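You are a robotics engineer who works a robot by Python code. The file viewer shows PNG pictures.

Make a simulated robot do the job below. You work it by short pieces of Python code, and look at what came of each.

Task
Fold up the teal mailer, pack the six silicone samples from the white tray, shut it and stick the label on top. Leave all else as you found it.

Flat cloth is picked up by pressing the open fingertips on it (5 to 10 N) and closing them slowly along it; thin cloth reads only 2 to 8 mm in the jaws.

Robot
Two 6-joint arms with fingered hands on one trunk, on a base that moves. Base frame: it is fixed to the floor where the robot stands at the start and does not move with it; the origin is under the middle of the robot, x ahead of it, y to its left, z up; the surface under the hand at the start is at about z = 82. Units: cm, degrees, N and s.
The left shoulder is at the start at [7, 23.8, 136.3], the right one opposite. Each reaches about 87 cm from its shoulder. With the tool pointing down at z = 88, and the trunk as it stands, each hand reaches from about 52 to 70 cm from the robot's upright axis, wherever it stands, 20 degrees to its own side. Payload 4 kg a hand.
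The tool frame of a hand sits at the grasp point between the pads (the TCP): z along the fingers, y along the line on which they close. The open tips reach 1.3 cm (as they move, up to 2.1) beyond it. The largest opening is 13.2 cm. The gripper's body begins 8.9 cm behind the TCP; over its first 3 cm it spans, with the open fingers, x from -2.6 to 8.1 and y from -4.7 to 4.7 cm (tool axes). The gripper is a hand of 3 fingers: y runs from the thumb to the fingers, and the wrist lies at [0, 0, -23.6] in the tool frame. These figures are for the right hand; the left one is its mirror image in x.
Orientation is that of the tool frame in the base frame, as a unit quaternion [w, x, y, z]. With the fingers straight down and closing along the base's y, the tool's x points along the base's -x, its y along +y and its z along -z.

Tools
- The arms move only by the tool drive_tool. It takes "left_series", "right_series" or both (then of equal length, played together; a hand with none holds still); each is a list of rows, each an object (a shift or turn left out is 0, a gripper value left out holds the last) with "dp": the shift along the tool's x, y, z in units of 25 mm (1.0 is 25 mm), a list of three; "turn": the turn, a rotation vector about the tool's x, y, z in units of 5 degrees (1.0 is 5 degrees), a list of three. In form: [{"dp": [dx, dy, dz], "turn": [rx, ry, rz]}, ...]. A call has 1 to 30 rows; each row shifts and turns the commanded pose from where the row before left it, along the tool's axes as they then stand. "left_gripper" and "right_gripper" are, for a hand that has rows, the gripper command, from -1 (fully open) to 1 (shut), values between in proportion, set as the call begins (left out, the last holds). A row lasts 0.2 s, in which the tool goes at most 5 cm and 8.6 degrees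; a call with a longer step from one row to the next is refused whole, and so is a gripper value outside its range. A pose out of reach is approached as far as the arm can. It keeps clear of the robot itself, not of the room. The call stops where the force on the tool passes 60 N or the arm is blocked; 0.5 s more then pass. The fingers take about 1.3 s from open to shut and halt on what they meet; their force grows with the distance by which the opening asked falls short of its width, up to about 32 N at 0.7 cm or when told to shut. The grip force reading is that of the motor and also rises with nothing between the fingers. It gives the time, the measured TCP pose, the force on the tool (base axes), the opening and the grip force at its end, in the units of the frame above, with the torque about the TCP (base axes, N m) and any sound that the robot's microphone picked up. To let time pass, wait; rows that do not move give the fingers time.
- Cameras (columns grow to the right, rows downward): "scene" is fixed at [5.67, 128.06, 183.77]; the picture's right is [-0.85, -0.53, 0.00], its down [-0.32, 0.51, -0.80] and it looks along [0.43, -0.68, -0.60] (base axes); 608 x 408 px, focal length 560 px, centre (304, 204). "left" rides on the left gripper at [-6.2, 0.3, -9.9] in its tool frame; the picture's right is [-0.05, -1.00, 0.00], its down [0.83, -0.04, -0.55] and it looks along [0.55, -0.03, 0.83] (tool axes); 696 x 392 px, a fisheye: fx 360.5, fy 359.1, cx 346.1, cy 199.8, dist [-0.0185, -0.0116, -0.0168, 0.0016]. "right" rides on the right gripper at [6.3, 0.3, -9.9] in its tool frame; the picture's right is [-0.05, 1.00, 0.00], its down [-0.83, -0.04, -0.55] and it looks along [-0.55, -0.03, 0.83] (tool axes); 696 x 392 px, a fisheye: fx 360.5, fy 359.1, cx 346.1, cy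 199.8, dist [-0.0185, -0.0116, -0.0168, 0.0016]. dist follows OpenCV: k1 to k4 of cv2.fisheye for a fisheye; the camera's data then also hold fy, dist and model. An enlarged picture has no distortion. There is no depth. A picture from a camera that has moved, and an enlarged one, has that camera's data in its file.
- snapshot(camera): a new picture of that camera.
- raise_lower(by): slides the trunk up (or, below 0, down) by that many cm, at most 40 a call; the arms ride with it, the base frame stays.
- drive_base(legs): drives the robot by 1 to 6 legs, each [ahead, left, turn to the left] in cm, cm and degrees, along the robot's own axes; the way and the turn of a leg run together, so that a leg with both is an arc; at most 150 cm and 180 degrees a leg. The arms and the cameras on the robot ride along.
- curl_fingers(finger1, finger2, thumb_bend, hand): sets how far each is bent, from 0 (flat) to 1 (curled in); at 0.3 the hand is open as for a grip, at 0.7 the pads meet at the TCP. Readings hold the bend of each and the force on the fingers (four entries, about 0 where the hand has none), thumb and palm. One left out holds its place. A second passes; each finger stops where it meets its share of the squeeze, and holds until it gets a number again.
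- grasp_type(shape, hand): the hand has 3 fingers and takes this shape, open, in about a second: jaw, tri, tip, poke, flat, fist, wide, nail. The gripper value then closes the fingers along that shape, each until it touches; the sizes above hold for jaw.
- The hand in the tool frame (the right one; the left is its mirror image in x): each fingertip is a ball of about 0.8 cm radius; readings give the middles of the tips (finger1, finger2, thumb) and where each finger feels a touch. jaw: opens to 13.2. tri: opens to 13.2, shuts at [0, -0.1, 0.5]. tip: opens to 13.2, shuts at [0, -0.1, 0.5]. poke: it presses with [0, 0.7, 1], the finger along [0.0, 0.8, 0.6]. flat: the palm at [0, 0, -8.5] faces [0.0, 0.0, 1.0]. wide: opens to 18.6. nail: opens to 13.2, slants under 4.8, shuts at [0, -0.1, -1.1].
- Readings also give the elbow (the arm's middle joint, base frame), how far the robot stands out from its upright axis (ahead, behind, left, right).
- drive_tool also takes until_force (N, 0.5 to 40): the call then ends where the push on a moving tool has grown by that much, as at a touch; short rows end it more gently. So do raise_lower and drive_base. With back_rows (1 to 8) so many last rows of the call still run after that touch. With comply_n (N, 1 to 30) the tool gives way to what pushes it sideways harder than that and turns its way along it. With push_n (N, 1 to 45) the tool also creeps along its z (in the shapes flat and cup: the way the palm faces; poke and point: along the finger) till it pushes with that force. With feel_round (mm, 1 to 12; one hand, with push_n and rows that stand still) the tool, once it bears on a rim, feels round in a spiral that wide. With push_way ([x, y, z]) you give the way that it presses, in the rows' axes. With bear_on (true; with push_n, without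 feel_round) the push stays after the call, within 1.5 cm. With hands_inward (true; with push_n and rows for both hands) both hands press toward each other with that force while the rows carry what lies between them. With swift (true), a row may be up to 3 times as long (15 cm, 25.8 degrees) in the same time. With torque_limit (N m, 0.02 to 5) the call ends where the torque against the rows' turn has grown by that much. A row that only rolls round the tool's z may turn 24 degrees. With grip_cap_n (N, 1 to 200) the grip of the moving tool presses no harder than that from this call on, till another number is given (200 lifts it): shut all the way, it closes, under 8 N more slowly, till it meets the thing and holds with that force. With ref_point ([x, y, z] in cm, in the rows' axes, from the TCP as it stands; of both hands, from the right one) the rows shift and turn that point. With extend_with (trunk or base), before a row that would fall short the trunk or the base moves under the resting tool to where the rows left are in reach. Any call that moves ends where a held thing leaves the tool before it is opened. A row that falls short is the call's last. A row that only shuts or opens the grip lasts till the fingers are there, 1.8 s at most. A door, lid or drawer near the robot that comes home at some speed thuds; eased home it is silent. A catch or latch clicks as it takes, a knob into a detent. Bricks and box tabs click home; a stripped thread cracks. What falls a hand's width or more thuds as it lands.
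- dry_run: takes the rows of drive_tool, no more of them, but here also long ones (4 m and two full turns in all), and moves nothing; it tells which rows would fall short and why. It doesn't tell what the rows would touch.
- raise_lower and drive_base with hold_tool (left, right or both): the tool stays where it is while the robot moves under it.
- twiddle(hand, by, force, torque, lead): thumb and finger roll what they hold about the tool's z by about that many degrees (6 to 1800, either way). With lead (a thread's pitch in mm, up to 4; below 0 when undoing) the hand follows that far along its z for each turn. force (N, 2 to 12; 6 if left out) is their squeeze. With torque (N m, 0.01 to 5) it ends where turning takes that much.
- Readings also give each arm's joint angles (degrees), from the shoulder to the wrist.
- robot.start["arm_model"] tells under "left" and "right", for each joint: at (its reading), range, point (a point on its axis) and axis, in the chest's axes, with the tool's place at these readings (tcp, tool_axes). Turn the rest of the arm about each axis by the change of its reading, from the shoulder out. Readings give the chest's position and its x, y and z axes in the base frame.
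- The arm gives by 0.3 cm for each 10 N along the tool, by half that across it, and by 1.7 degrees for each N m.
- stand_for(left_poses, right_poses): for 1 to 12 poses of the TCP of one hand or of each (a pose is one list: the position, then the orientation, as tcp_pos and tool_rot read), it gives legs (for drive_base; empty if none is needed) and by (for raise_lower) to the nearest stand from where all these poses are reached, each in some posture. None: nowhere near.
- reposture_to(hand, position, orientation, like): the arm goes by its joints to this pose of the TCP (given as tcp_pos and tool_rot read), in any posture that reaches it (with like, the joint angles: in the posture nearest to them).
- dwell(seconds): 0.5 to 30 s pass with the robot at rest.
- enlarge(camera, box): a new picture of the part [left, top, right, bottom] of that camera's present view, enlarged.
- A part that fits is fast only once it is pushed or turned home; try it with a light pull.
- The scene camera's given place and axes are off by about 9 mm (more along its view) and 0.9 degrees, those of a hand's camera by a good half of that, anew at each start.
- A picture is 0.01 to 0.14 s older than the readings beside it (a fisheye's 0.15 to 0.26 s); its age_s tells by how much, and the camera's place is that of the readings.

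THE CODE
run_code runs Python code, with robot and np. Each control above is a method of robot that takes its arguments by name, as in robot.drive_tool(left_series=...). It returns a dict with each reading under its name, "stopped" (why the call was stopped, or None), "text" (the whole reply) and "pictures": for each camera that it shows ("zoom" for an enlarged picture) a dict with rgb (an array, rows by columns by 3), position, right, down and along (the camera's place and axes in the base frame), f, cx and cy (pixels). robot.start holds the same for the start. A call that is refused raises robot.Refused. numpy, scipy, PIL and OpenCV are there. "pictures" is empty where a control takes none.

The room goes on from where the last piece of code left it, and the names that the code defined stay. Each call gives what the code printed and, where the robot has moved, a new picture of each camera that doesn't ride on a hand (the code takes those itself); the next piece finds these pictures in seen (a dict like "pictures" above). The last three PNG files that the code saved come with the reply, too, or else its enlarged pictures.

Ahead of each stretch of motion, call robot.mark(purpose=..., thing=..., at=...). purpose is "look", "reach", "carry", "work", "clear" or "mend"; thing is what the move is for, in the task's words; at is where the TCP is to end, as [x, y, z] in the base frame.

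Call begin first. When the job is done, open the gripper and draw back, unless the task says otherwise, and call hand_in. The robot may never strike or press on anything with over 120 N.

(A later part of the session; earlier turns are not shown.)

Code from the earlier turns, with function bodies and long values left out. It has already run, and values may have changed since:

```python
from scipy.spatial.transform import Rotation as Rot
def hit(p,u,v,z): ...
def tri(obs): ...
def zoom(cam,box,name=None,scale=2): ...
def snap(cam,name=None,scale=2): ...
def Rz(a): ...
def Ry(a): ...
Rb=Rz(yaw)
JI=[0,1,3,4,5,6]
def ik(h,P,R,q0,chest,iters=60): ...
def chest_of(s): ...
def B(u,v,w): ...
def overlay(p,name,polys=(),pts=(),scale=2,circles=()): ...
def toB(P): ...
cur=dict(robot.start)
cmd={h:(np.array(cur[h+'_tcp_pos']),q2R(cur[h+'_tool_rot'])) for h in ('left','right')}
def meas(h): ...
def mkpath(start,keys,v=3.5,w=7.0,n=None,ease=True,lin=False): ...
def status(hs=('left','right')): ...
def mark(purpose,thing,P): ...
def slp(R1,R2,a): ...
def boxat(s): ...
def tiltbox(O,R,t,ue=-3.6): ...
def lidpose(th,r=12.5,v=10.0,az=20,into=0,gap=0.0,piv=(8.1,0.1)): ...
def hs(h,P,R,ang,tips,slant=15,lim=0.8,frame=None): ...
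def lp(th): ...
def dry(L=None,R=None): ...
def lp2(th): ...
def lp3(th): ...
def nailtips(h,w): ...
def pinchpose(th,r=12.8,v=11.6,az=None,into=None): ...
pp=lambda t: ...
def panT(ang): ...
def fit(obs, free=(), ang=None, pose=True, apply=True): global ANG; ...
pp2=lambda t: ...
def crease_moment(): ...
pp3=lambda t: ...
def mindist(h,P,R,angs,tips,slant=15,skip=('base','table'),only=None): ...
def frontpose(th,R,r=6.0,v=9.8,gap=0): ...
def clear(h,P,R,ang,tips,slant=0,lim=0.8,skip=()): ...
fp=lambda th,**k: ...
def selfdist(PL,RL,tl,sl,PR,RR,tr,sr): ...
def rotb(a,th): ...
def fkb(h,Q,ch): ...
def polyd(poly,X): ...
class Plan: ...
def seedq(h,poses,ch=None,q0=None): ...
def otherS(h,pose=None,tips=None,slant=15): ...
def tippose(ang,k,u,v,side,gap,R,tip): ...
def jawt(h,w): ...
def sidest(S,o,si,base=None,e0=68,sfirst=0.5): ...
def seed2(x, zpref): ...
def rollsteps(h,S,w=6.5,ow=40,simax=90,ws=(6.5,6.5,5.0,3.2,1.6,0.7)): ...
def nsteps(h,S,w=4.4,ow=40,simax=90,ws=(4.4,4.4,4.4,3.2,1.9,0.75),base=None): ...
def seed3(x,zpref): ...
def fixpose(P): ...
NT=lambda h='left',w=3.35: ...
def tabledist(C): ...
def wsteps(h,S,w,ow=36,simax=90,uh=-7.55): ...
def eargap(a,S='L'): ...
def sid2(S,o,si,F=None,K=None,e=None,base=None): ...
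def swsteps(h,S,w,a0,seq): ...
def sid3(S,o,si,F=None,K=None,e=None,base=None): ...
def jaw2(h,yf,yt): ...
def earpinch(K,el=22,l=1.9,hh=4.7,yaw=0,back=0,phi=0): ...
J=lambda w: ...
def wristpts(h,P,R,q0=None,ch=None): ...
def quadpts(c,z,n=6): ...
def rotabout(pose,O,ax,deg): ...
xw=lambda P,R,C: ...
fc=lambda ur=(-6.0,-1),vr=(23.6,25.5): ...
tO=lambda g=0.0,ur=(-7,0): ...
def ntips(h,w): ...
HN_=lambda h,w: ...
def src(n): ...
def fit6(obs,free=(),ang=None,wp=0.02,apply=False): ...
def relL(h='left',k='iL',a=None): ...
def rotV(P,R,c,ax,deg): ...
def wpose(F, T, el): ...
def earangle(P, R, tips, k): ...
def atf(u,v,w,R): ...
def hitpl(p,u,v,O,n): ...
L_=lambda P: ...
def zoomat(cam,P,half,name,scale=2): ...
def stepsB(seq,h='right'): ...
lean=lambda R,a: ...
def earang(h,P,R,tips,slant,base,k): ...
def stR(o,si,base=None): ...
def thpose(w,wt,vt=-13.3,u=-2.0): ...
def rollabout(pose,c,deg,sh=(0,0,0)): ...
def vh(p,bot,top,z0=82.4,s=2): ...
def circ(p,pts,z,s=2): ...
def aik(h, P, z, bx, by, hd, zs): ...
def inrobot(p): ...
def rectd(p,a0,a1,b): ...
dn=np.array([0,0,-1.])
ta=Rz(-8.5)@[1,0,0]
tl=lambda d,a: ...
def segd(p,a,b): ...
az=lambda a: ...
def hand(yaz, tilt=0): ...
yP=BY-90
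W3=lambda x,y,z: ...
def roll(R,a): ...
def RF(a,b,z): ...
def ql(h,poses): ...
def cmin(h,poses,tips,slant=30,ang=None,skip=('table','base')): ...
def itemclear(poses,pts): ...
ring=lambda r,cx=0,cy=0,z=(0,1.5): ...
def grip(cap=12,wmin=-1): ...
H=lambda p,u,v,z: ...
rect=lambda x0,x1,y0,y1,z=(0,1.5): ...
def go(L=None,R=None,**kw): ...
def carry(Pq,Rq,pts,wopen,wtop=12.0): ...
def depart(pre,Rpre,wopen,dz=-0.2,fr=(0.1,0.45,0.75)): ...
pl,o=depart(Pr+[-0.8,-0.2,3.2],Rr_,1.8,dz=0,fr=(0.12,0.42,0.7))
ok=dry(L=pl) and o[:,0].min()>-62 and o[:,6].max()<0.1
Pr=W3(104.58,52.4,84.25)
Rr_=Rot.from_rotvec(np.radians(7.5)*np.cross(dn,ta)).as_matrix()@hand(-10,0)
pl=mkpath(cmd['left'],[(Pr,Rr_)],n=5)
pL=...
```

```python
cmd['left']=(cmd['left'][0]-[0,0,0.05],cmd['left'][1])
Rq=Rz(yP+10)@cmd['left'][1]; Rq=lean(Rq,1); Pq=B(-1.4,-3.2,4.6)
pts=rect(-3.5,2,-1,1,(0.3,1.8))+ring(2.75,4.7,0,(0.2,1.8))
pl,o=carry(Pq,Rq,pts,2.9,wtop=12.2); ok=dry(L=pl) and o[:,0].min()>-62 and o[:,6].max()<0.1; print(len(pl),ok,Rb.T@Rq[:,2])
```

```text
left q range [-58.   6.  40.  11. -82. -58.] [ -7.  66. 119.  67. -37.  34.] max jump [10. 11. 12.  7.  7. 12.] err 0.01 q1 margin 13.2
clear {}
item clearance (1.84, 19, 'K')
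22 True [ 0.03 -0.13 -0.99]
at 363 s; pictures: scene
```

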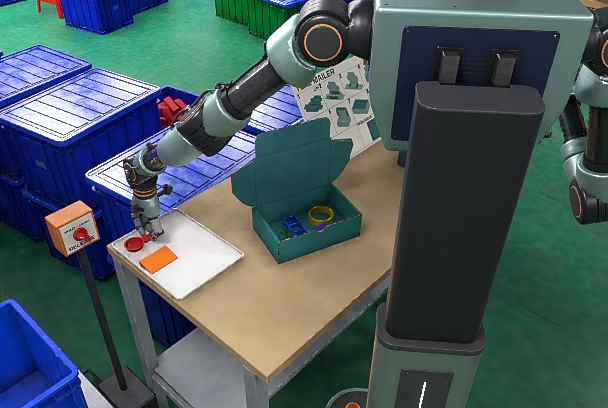

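```python
status()
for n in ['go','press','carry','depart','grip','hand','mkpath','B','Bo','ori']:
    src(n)
print(len(pl), Pq, Rq)
```

```text
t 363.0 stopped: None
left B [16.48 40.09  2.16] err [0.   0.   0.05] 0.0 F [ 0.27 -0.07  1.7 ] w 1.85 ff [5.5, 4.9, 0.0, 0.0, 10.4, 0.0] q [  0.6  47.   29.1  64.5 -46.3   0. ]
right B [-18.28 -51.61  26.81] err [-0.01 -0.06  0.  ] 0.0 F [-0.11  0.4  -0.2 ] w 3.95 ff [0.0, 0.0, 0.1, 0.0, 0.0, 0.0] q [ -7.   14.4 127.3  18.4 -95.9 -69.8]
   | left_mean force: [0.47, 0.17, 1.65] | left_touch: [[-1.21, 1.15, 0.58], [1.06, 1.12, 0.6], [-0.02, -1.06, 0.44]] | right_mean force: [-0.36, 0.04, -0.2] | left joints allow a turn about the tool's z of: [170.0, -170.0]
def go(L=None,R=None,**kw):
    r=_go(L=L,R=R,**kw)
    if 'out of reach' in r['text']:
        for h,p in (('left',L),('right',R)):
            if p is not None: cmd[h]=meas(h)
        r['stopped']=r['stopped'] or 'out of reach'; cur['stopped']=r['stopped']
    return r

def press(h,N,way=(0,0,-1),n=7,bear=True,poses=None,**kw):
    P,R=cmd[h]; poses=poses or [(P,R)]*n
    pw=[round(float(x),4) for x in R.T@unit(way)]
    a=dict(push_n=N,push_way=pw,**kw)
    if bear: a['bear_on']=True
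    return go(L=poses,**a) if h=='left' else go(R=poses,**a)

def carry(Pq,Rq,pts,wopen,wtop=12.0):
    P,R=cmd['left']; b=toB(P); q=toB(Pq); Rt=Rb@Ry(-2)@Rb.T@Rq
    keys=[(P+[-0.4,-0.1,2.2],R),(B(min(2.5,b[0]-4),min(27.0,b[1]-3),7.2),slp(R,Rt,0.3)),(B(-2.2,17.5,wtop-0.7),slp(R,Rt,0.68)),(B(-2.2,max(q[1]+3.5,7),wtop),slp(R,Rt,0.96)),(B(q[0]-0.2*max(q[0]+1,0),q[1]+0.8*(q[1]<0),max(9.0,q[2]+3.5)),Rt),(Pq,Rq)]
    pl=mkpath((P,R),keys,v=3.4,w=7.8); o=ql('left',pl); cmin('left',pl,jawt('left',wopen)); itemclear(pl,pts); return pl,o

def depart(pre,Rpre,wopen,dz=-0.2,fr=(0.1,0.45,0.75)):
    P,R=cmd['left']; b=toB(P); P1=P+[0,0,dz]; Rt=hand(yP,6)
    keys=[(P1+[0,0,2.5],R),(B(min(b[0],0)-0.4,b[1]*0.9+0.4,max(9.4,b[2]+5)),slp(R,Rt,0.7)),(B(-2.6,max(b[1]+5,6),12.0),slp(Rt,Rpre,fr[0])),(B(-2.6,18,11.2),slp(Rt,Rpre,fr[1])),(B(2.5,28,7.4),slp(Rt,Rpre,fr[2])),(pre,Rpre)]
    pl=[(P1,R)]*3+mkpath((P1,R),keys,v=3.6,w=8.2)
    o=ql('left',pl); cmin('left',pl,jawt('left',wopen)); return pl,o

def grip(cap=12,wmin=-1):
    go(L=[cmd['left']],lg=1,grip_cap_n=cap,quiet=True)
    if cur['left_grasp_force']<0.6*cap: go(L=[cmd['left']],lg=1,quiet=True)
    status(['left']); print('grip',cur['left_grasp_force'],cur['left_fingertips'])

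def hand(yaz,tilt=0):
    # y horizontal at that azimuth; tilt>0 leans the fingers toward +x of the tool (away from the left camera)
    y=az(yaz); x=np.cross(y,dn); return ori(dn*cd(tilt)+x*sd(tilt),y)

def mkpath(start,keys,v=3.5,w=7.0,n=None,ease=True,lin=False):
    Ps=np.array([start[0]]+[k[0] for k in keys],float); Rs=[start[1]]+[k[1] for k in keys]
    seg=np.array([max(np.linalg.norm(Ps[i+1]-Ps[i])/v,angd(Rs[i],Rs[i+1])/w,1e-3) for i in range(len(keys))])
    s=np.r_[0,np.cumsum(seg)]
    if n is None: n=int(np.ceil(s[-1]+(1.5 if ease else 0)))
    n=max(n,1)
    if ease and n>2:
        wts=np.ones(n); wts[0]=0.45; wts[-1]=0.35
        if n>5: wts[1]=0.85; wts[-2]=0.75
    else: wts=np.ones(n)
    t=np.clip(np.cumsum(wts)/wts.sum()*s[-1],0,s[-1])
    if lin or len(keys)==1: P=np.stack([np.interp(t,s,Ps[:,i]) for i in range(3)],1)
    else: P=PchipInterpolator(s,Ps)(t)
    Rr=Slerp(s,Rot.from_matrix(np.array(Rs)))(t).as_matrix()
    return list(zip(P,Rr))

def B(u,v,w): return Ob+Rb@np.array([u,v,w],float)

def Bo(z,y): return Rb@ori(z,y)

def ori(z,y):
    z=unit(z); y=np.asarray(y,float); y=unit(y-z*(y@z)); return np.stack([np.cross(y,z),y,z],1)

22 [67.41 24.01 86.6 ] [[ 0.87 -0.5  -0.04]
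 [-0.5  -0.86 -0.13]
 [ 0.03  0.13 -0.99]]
at 363 s; pictures: none, as the robot has not moved
```

```python
mark('carry','silicone sample (red spoon)',Pq)
r=go(L=pl)
snap('left','l.png'); zoom('scene',[235,160,385,275],'s.png',5)
```

```text
t 367.3 stopped: stopped in row 20 (left hand): the held thing left the tool; the commanded pose is now the measured one
left B [-2.02  3.42 11.75] err [-0.62  6.62  7.15] 3.27 F [-0.31 -0.06 -0.2 ] w 0.02 ff [0.1, 0.0, 0.0, 0.0, 0.0, 0.0] q [-30.1  23.8 118.   23.6 -78.  -44.8]
   | left joints allow a turn about the tool's z of: [120.0, -210.0] | stopped in row 20 (left hand): the held thing left the tool; the commanded pose is now the measured one
at 367 s; pictures: scene, l.png
```

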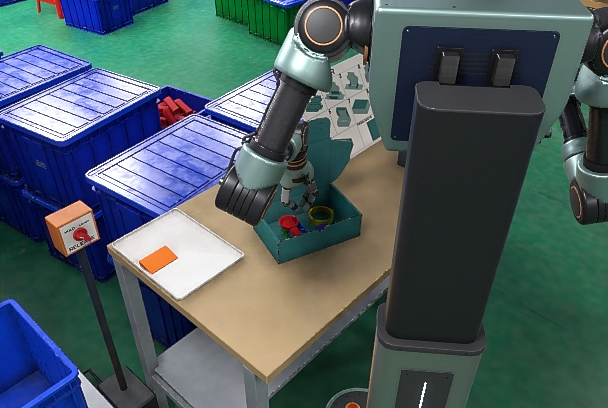

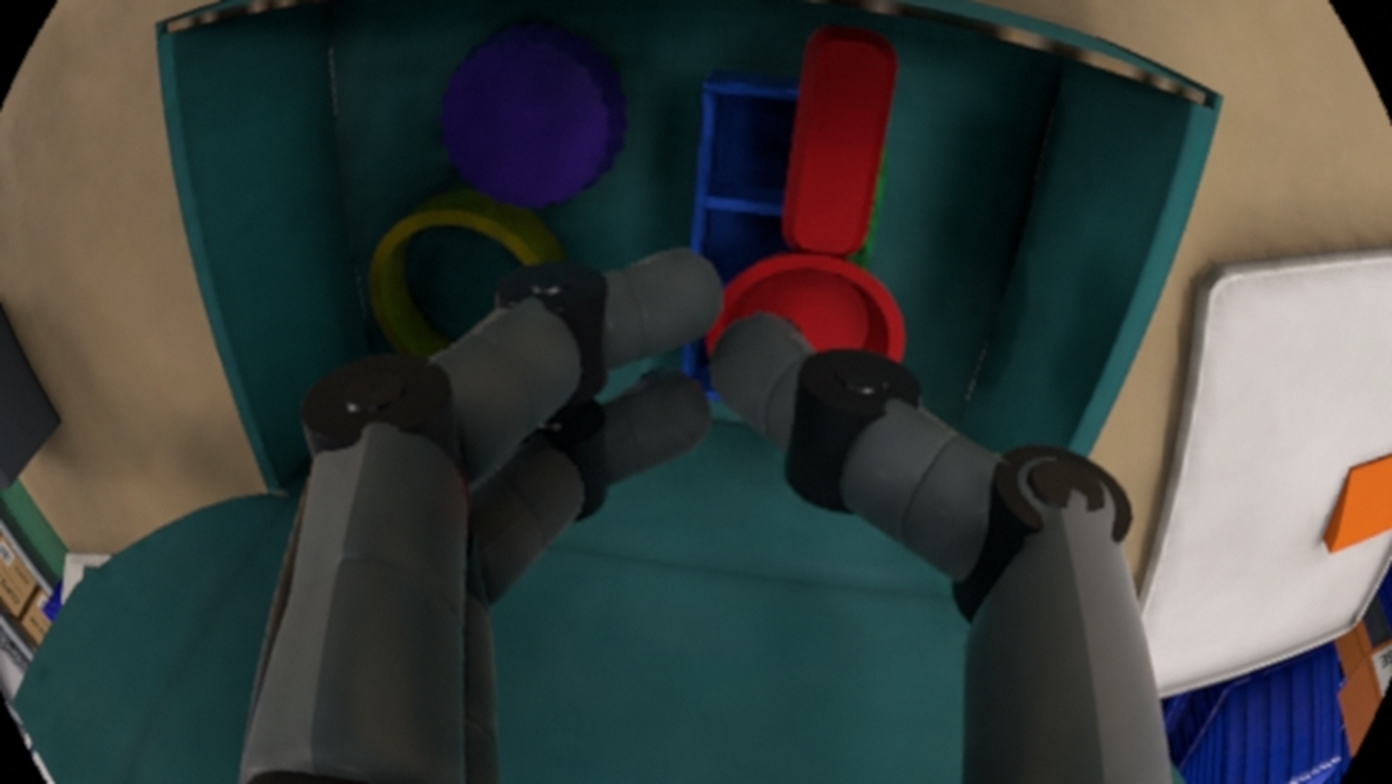

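```python
print(r['text'])
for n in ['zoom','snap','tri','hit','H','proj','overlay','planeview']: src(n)
pl_=snap('left','l.png'); ps_=zoom('scene',[255,185,345,255],'s.png',8)
```

```text
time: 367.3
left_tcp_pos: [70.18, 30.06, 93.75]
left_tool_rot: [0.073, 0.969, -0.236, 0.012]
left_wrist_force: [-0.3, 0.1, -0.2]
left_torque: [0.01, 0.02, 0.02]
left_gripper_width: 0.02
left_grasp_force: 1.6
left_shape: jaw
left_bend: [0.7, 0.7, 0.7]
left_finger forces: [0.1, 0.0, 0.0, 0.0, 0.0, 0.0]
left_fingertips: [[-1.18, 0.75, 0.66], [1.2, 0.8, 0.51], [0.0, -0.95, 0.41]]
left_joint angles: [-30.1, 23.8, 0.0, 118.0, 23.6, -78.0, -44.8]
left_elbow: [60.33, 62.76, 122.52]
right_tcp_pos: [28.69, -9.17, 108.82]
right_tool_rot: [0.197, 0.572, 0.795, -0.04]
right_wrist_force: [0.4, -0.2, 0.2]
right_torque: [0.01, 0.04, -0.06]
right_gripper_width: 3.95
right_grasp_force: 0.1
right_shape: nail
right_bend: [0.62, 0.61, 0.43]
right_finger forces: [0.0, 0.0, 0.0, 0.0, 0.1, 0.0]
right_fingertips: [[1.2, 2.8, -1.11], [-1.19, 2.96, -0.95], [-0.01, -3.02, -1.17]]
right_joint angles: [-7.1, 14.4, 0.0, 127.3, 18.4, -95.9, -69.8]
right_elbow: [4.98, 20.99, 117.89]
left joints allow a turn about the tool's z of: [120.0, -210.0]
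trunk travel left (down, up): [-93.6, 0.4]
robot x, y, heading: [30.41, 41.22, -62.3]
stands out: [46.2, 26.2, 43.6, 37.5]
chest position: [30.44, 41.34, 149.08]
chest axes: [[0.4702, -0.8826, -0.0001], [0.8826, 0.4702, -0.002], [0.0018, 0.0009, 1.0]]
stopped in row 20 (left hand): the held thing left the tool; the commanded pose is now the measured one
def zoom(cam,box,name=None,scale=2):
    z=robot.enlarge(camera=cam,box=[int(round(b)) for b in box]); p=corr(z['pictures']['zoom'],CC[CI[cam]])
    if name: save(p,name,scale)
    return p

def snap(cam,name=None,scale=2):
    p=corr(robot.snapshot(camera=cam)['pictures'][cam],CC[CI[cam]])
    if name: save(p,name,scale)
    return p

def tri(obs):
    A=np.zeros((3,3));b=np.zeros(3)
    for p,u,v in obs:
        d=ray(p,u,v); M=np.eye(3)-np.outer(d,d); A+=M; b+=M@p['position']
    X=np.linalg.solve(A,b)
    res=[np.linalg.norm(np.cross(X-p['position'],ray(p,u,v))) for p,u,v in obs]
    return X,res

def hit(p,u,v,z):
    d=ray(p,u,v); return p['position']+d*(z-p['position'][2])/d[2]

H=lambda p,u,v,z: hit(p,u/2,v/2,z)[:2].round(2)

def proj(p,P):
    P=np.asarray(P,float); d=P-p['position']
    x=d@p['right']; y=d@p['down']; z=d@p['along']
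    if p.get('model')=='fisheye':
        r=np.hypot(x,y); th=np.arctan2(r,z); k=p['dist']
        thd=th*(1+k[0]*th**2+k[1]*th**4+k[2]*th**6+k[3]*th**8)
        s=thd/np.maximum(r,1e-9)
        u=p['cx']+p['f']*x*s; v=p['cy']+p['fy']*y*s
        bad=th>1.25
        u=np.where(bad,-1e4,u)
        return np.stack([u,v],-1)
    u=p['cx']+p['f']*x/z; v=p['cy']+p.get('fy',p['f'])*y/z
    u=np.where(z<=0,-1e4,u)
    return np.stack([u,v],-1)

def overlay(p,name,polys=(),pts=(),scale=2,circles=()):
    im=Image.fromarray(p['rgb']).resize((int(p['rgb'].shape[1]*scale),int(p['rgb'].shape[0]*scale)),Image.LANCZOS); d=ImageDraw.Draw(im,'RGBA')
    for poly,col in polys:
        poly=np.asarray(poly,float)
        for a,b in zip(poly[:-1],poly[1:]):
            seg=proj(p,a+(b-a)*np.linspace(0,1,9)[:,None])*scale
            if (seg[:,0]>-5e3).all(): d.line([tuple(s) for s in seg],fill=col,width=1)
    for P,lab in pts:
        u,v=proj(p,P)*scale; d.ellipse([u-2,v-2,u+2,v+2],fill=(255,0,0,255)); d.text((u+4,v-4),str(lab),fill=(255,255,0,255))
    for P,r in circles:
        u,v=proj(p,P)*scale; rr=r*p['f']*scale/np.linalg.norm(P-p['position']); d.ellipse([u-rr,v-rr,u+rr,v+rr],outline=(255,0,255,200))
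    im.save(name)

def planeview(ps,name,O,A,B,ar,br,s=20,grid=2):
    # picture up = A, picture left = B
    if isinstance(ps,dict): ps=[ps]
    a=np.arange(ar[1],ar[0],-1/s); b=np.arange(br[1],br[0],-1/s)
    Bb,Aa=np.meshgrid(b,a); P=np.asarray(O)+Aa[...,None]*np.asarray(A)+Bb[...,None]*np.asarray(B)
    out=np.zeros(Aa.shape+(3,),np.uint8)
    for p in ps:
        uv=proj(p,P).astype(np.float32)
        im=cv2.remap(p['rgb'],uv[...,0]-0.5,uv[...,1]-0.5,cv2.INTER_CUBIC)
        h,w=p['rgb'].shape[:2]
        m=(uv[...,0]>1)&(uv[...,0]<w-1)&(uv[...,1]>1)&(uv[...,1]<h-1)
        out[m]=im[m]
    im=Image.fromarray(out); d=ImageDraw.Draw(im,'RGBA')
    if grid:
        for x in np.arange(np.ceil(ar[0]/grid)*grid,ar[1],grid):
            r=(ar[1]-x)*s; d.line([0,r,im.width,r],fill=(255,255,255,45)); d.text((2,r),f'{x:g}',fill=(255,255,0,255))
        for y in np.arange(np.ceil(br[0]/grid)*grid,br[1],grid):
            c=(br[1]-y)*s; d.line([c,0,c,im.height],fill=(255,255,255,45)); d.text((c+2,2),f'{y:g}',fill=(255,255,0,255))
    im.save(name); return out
at 367 s; pictures: l.png
```

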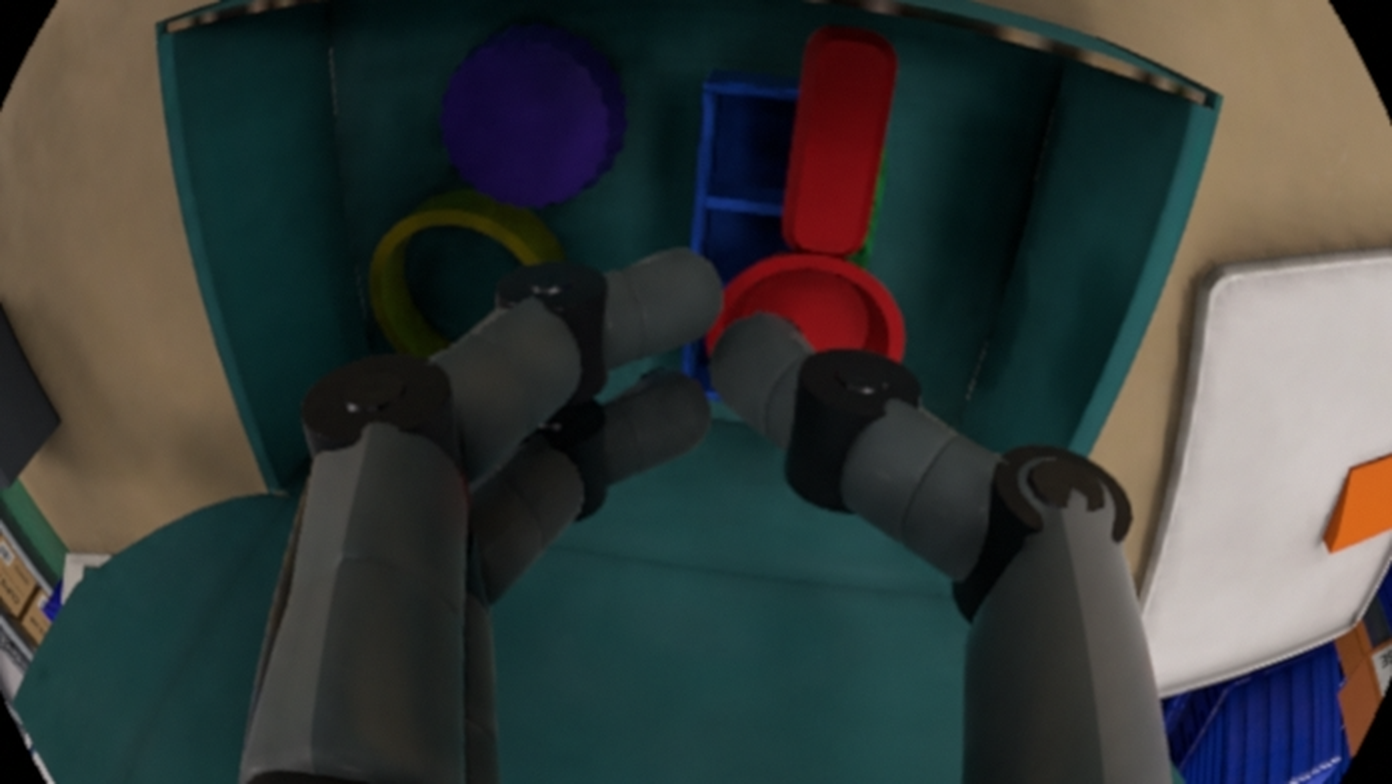

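View /tmp/s.png

```text
The path /tmp/s.png does not exist. Please provide a valid path.
```

```python
import os; print(os.getcwd())
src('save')
ps_=zoom('scene',[255,185,345,255],'s.png',2)
print(ps_['rgb'].shape)
```

```text
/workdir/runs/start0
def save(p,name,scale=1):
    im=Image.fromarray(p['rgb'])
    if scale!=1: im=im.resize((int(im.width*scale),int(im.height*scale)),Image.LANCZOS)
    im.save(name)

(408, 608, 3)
at 367 s; pictures: s.png
```

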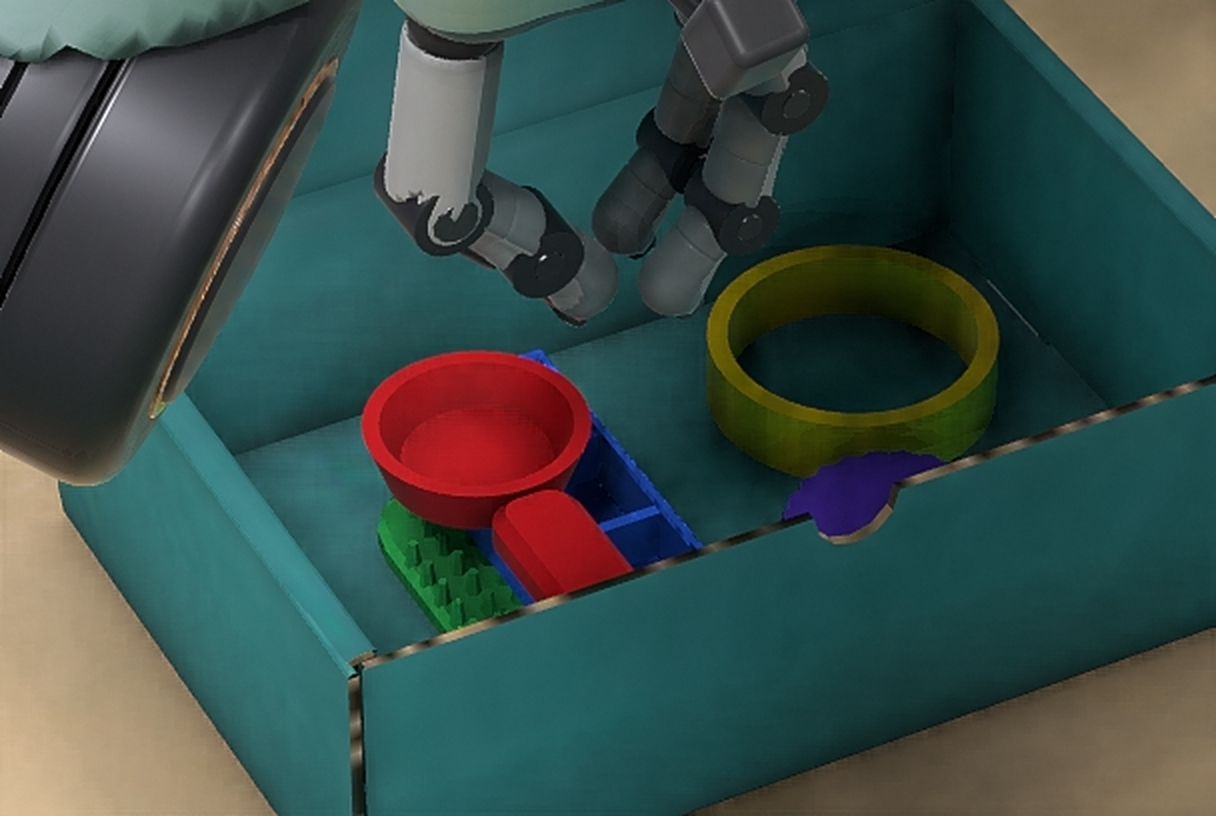

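```python
pw_=zoom('scene',[132,238,188,280],'s.png',2)
pz_=zoom('left',[590,170,696,330],'l2.png',2)
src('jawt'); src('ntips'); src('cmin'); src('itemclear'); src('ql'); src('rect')
```

```text
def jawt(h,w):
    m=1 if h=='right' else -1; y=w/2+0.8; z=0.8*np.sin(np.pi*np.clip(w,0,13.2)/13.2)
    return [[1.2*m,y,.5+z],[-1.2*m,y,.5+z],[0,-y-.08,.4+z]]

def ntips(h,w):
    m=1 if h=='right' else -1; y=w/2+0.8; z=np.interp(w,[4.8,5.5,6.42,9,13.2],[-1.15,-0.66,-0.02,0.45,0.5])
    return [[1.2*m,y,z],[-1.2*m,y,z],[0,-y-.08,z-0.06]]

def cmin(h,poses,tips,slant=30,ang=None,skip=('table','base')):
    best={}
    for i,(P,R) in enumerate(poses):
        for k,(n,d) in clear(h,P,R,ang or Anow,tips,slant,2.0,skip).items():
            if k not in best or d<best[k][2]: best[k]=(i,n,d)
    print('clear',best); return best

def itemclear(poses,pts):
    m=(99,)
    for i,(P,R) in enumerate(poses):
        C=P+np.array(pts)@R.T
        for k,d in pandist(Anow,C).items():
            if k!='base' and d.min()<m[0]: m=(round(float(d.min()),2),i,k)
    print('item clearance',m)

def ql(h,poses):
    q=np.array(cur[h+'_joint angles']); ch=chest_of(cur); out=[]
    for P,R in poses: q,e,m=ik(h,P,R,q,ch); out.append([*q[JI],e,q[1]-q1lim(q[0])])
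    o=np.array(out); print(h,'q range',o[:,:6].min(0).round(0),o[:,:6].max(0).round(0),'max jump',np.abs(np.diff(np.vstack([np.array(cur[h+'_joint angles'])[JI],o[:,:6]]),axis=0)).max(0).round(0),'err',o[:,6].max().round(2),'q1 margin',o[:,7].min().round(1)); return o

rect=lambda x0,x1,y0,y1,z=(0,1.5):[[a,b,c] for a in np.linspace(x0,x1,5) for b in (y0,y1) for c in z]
at 367 s; pictures: s.png, l2.png
```

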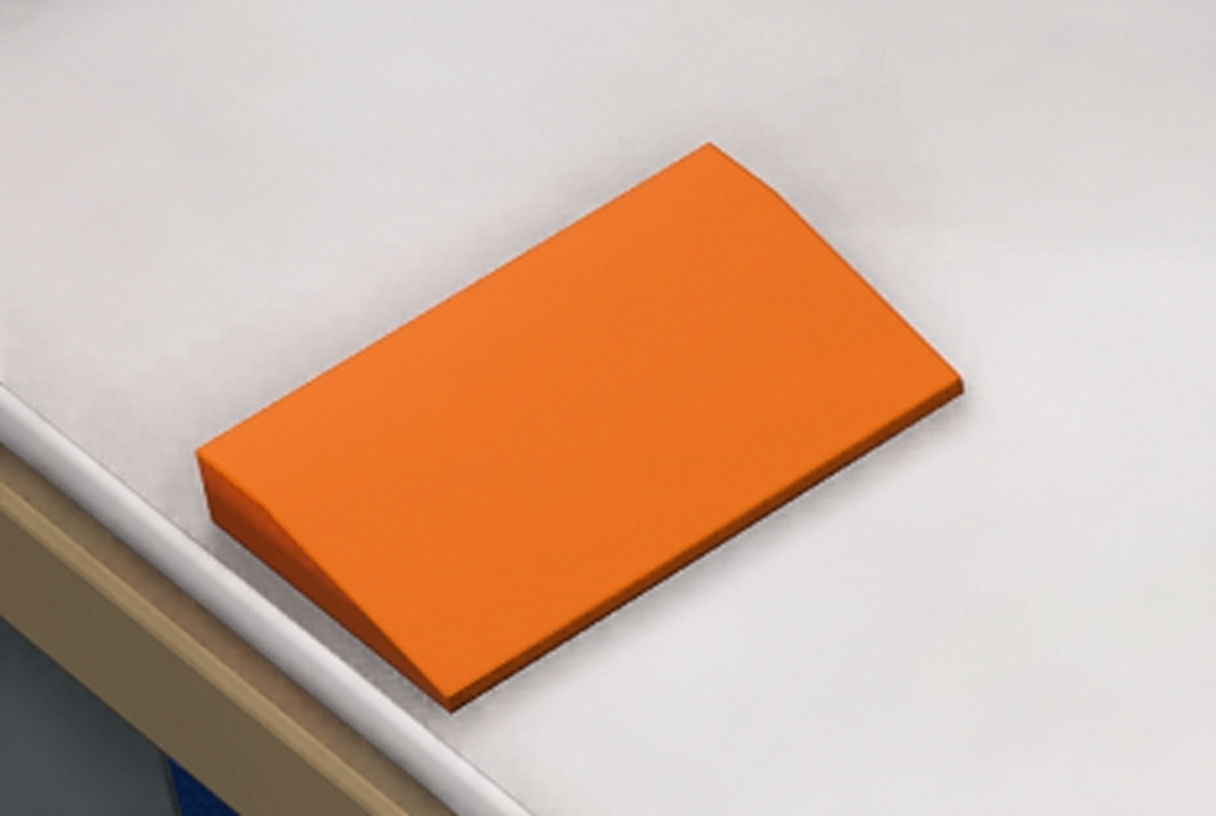

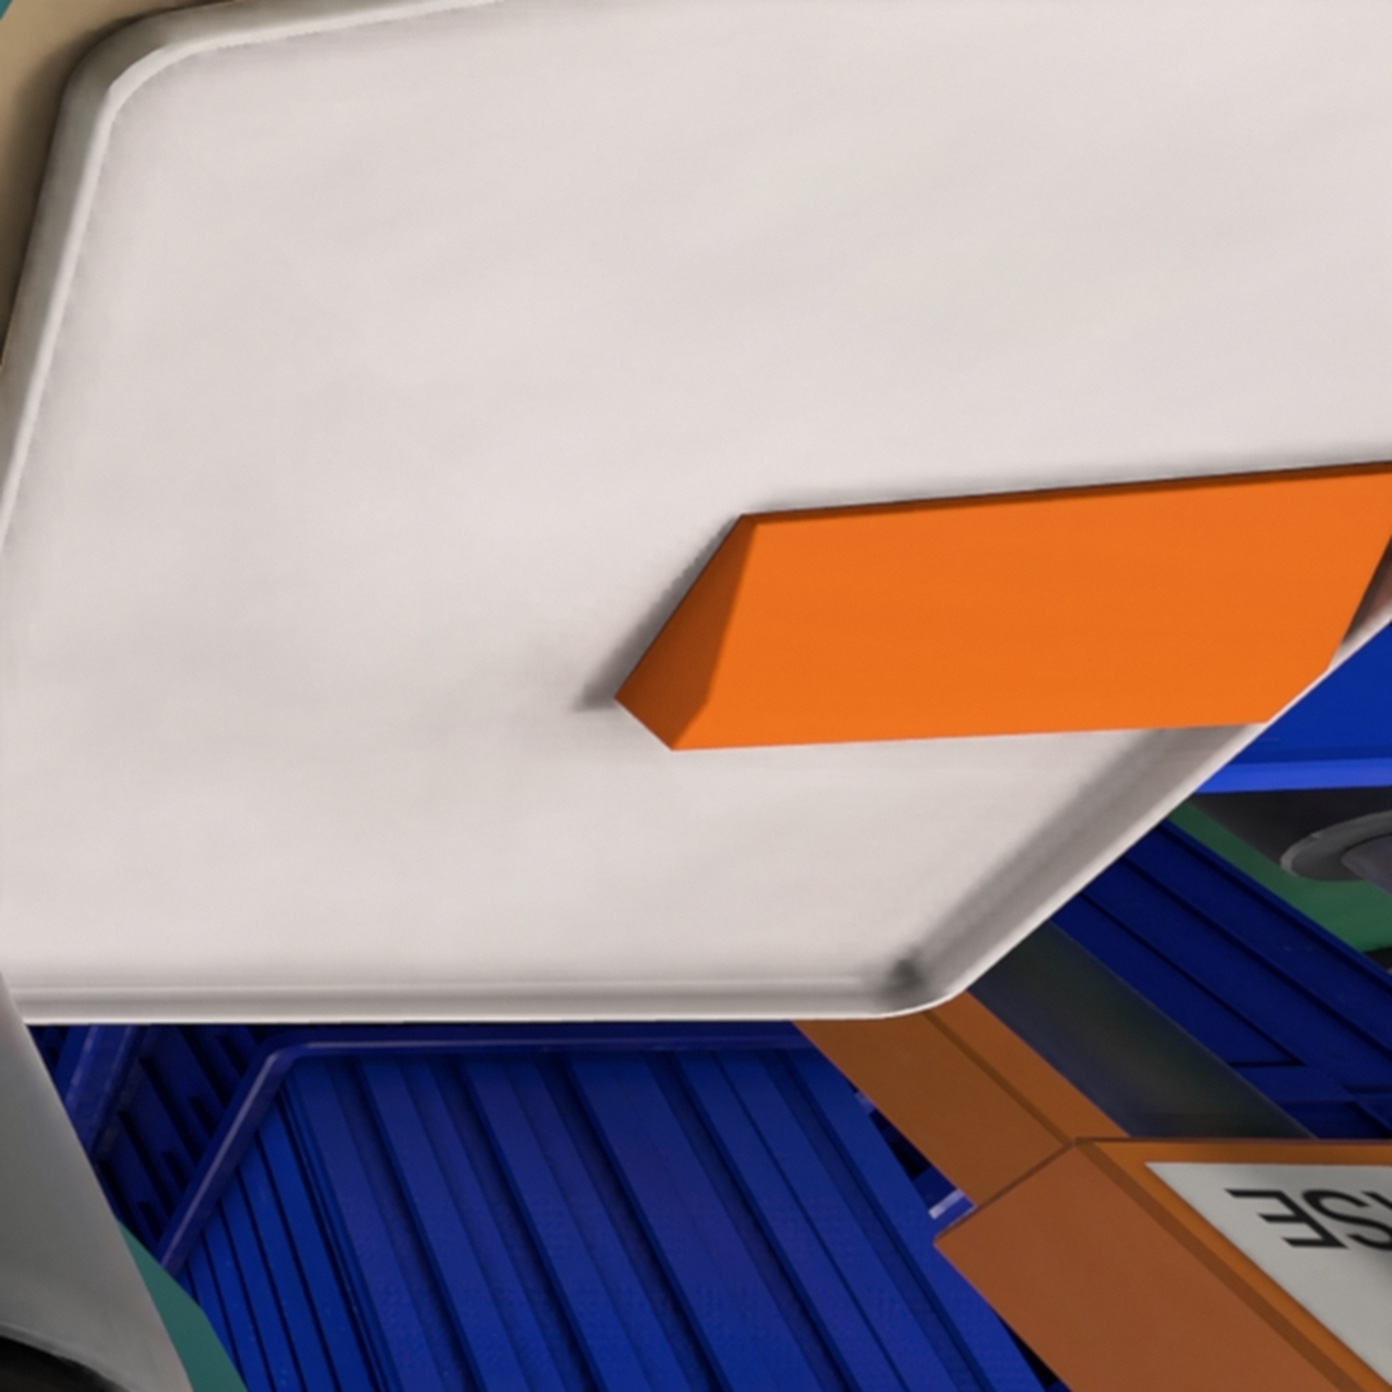

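```python
T=lambda a,b: tri([(pw_,a[0]/2,a[1]/2),(pz_,b[0]/2,b[1]/2)])
for n,a,b in [('BRtop',(710,142),(673,750)),('FRtop',(961,378),(757,516)),('FRbot',(963,392),(742,515)),('ridgeR',(780,192),(708,695)),('BLtop',(197,453),(1268,722)),('ridgeL',(265,505),(1328,667))]:
    X,res=T(a,b); print(n,X.round(2),np.round(res,2))
for z in (82.42,):
    print('BLbot',H(pw_,213,520,z),'FLbot',H(pw_,452,713,z),'FRbot',H(pw_,963,392,z),'| hand FRbot',H(pz_,742,515,z),'BRbot',H(pz_,615,697,z))
print('inner foot',H(pz_,930,950,82.42),H(pz_,1165,730,82.42))
for z in (82.8,83.1,83.4,83.7):
    print(z,'rim scene inner',H(pw_,0,380,z),H(pw_,533,816,z),'outer',H(pw_,0,425,z),H(pw_,478,816,z),'| hand',H(pz_,965,990,z),H(pz_,1392,618,z))
T2=lambda a,b: tri([(ps_,a[0]/2,a[1]/2),(pl_,b[0]/2,b[1]/2)])
for n,a,b in [('red neck',(527,497),(822,250)),('blue div',(662,512),(707,203)),('blue far',(540,352),(688,385))]:
    X,res=T2(a,b); print(n,toB(X).round(2),np.round(res,2))
for n,u,v,w in [('red tip',850,27,4.9),('red bowl L',904,335,5.2),('purple',535,115,2.2),('purple front',535,22,2.2),('purple R',443,115,2.2),('purple L',625,115,2.2)]:
    print(n,toB(hit(pl_,u/2,v/2,82+w)).round(2))
```

```text
BRtop [97.65 53.2  83.5 ] [0.18 0.18]
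FRtop [92.34 54.04 82.46] [0.21 0.21]
FRbot [92.42 54.   82.23] [0.13 0.13]
ridgeR [96.09 53.43 83.47] [0.23 0.23]
BLtop [98.98 61.39 83.36] [0.2 0.2]
ridgeL [97.48 61.6  83.36] [0.21 0.21]
BLbot [98.97 61.43] FLbot [93.69 62.27] FRbot [92.43 54.05] | hand FRbot [91.96 53.75] BRbot [97.01 52.94]
inner foot [107.93  60.03] [100.13  61.23]
82.8 rim scene inner [103.01  61.34] [91.14 63.28] outer [102.35  61.96] [91.72 63.68] | hand [109.03  60.56] [96.76 62.52]
83.1 rim scene inner [102.72  61.54] [90.88 63.48] outer [102.06  62.15] [91.47 63.87] | hand [108.38  60.17] [96.29 62.09]
83.4 rim scene inner [102.44  61.74] [90.63 63.67] outer [101.77  62.35] [91.21 64.06] | hand [107.73  59.77] [95.82 61.67]
83.7 rim scene inner [102.15  61.93] [90.38 63.86] outer [101.49  62.54] [90.96 64.24] | hand [107.08  59.38] [95.35 61.25]
red neck [-1.48  5.22  4.91] [0.12 0.12]
blue div [-1.75  2.01  3.49] [0.26 0.26]
blue far [3.66 2.31 4.46] [0.05 0.05]
red tip [-7.01  5.02  4.9 ]
red bowl L [0.46 7.85 5.2 ]
purple [-3.19 -3.02  2.2 ]
purple front [-5.96 -3.1   2.2 ]
purple R [-3.05 -5.96  2.2 ]
purple L [-3.42 -0.4   2.2 ]
at 367 s; pictures: none, as the robot has not moved
```

```python
e1,e2=az(-9),az(81)
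Wb=np.array([98.42,57.32,82.42])            # middle of the back foot edge
Rg=lean(hand(-99,0),0)
wo=9.7
Pg=Wb-1.65*e1+0.1*e2+[0,0,2.05]
pre=Pg+[0,0,2.6]
P,R=cmd['left']
keys=[(B(-2.6,11,11.8),slp(R,Rg,0.15)),(B(-2.6,18.5,11.2),slp(R,Rg,0.45)),(B(1.5,29,7.6),slp(R,Rg,0.8)),(pre,Rg)]
pl=mkpath((P,R),keys,v=3.7,w=8)
o=ql('left',pl); cmin('left',pl,jawt('left',wo)); print(len(pl),toB(pre))
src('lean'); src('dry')
# placing pose
for tl in (0,6,10):
    Rq=Rb@Ry(0)@Rb.T@hand(-30,tl); Pq=B(-0.4,-3.5,4.6)
    o=ql('left',[(Pq+[0,0,7],Rq),(Pq,Rq)]); print(o.round(0)); cmin('left',[(Pq+[0,0,7],Rq),(Pq+[0,0,3],Rq),(Pq,Rq)],jawt('left',9.3))
```

```text
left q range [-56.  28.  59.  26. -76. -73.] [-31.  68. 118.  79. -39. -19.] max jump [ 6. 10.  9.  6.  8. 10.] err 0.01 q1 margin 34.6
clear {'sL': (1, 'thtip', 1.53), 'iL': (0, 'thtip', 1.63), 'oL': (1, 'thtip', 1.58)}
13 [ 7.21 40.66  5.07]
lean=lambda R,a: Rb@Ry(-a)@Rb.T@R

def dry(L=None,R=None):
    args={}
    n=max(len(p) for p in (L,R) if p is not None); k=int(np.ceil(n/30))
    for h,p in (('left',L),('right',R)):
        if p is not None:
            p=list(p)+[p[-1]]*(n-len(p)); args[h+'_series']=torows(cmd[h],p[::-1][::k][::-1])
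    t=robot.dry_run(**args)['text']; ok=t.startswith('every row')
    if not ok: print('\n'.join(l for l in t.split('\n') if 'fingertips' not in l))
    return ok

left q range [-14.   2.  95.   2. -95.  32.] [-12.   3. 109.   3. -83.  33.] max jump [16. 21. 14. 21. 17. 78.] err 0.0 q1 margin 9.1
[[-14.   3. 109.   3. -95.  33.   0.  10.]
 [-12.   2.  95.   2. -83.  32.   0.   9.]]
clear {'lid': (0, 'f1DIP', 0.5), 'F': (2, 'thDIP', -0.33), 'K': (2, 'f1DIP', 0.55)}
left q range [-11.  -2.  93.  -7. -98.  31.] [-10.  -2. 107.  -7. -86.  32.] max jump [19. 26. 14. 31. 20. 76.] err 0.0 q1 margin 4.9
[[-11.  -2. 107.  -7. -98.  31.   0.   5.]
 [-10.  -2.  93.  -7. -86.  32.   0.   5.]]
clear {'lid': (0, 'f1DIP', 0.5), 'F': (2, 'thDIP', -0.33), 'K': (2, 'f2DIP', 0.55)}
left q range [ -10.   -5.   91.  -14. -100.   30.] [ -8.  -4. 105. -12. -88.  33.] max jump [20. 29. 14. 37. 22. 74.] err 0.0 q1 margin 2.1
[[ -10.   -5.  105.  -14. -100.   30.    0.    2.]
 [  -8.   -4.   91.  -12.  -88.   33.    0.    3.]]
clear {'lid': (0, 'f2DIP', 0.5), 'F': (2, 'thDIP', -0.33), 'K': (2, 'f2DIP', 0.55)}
at 367 s; pictures: none, as the robot has not moved
```

```python
Rq=hand(-62,3); Pq=B(0.4,-3.8,4.6)
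o=ql('left',[(Pq+[0,0,7],Rq),(Pq,Rq)]); print(o.round(0)); cmin('left',[(Pq+[0,0,7],Rq),(Pq+[0,0,3],Rq),(Pq,Rq)],jawt('left',9.3))
assert dry(L=pl)
mark('reach','silicone sample (orange wedge)',Pg)
r=go(L=pl,lg=1-wo/6.6,grip_cap_n=200)
print(cur['left_fingertips'])
pa=snap('left','l.png'); pb=zoom('scene',[122,228,198,290],'s.png',2)
```

```text
left q range [-12.   0.  94.  -3. -96.  -0.] [-11.   0. 108.  -3. -83.   0.] max jump [18. 24. 14. 26. 18. 45.] err 0.01 q1 margin 7.2
[[-12.   0. 108.  -3. -96.  -0.   0.   7.]
 [-11.   0.  94.  -3. -83.   0.   0.   7.]]
clear {'lid': (0, 'f2DIP', 0.13), 'F': (2, 'thDIP', 1.48), 'K': (2, 'f2DIP', 0.18)}
t 370.3 stopped: None
left B [ 7.17 40.63  5.11] err [-0.04 -0.03  0.04] 0.26 F [ 0.68 -0.18  0.3 ] w 9.45 ff [0.1, 0.1, 0.0, 0.1, 0.0, 0.1] q [-32.1  57.4  59.2  80.8 -46.4 -73.9]
   | left joints allow a turn about the tool's z of: [100.0, -240.0]
[[-1.25, 5.75, 0.47], [1.19, 5.65, 0.49], [0.0, -5.72, 0.4]]
at 370 s; pictures: scene, l.png, s.png
```

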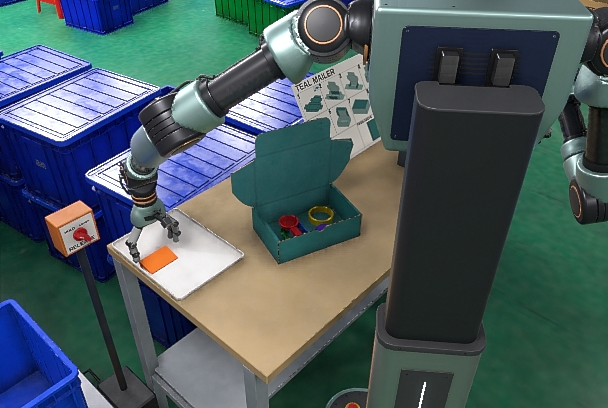

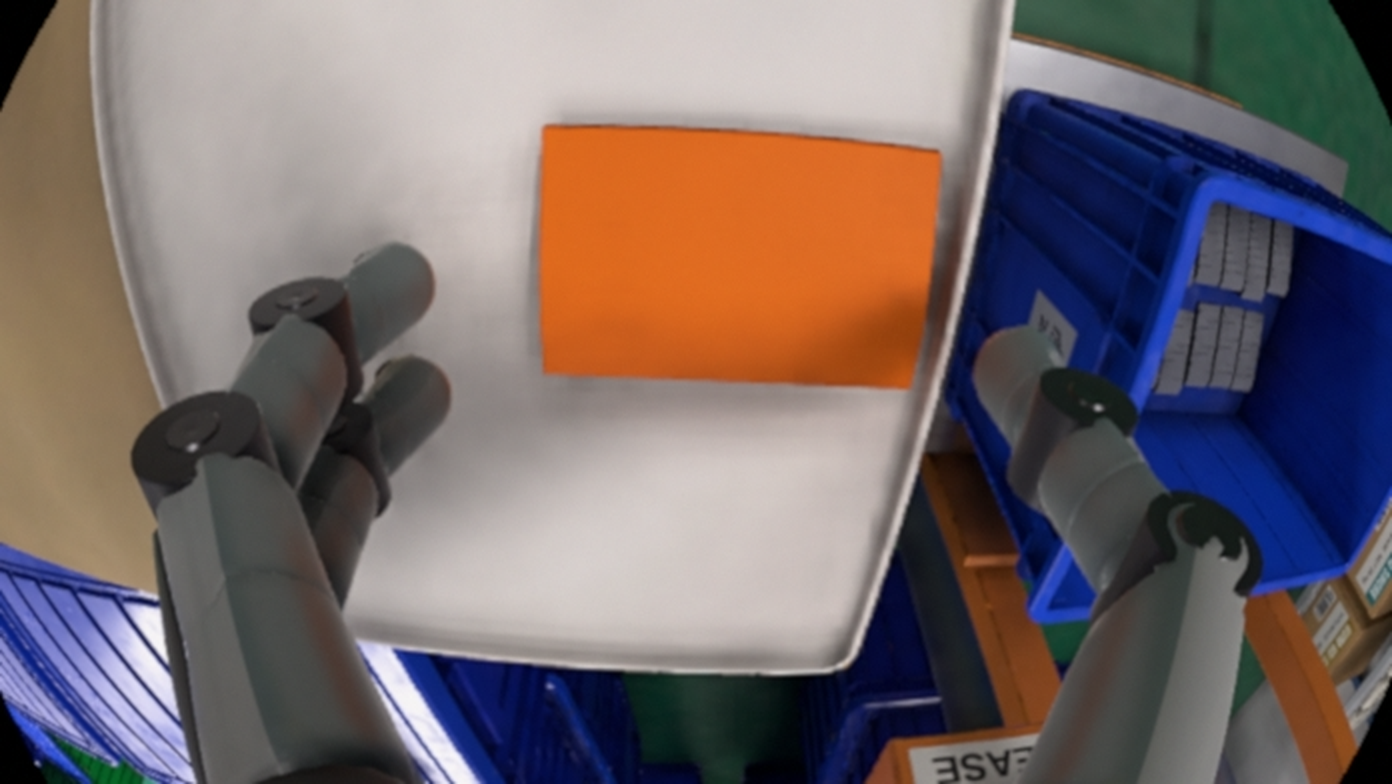

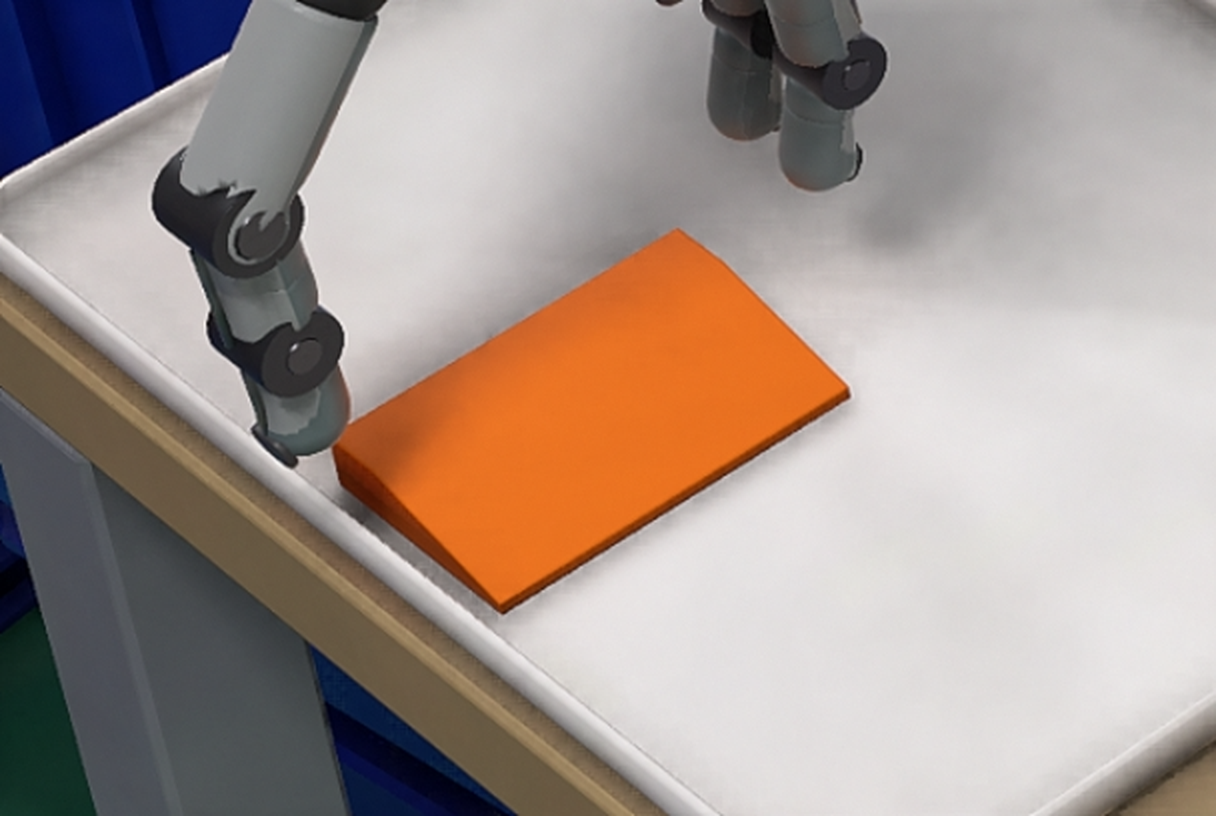

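```python
pa=snap('left'); pc=zoom('left',[420,40,540,220],'l2.png',1.5)
P,R=meas('left')
T=lambda a,b: tri([(pb,a[0]/2,a[1]/2),(pa,b[0]/2,b[1]/2)])
for n,a,b in [('BRtop',(678,229),(545,374)),('FRtop',(848,388),(545,127)),('BLtop',(333,448),(910,389)),('FLtop',(499,600),(941,152)),('thumb',(308,413),(1015,370)),('f1',(818,152),(393,284))]:
    X,res=T(a,b); print(n,X.round(2),np.round(res,2),'tool',(R.T@(X-P)).round(2))
for n,u,v,z in [('BR',545,374,83.55),('BL',910,389,83.55),('FR',545,127,82.62),('FL',941,152,82.62),('rim foot',940,300,82.42),('rim in',950,310,82.95),('rim out',966,310,82.95)]:
    X=hit(pa,u/2,v/2,z); print(n,X.round(2),(R.T@(X-P)).round(2))
print(P)
```

```text
BRtop [97.77 53.71 84.1 ] [0.48 0.48] tool [1.63 3.74 3.02]
FRtop [93.02 54.16 82.26] [0.49 0.49] tool [-3.14  4.03  4.87]
BLtop [99.01 61.71 83.95] [0.44 0.44] tool [ 1.59 -4.36  3.14]
FLtop [94.05 62.44 82.92] [0.4 0.4] tool [-3.42 -4.3   4.18]
thumb [97.34 63.06 86.57] [0.17 0.17] tool [-0.28 -5.42  0.51]
f1 [94.84 51.95 86.06] [0.2 0.2] tool [-0.99  5.94  1.07]
BR [98.54 53.78 83.55] [2.38 3.55 3.57]
BL [99.8  61.99 83.55] [ 2.32 -4.76  3.54]
FR [93.23 54.65 82.62] [-3.    3.52  4.51]
FL [94.49 62.78 82.62] [-3.04 -4.71  4.48]
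rim foot [98.13 62.95 82.42] [ 0.53 -5.45  4.67]
rim in [98.13 63.03 82.95] [ 0.52 -5.53  4.14]
rim out [98.16 63.43 82.95] [ 0.48 -5.93  4.13]
[96.76 57.67 87.11]
at 370 s; pictures: l2.png
```

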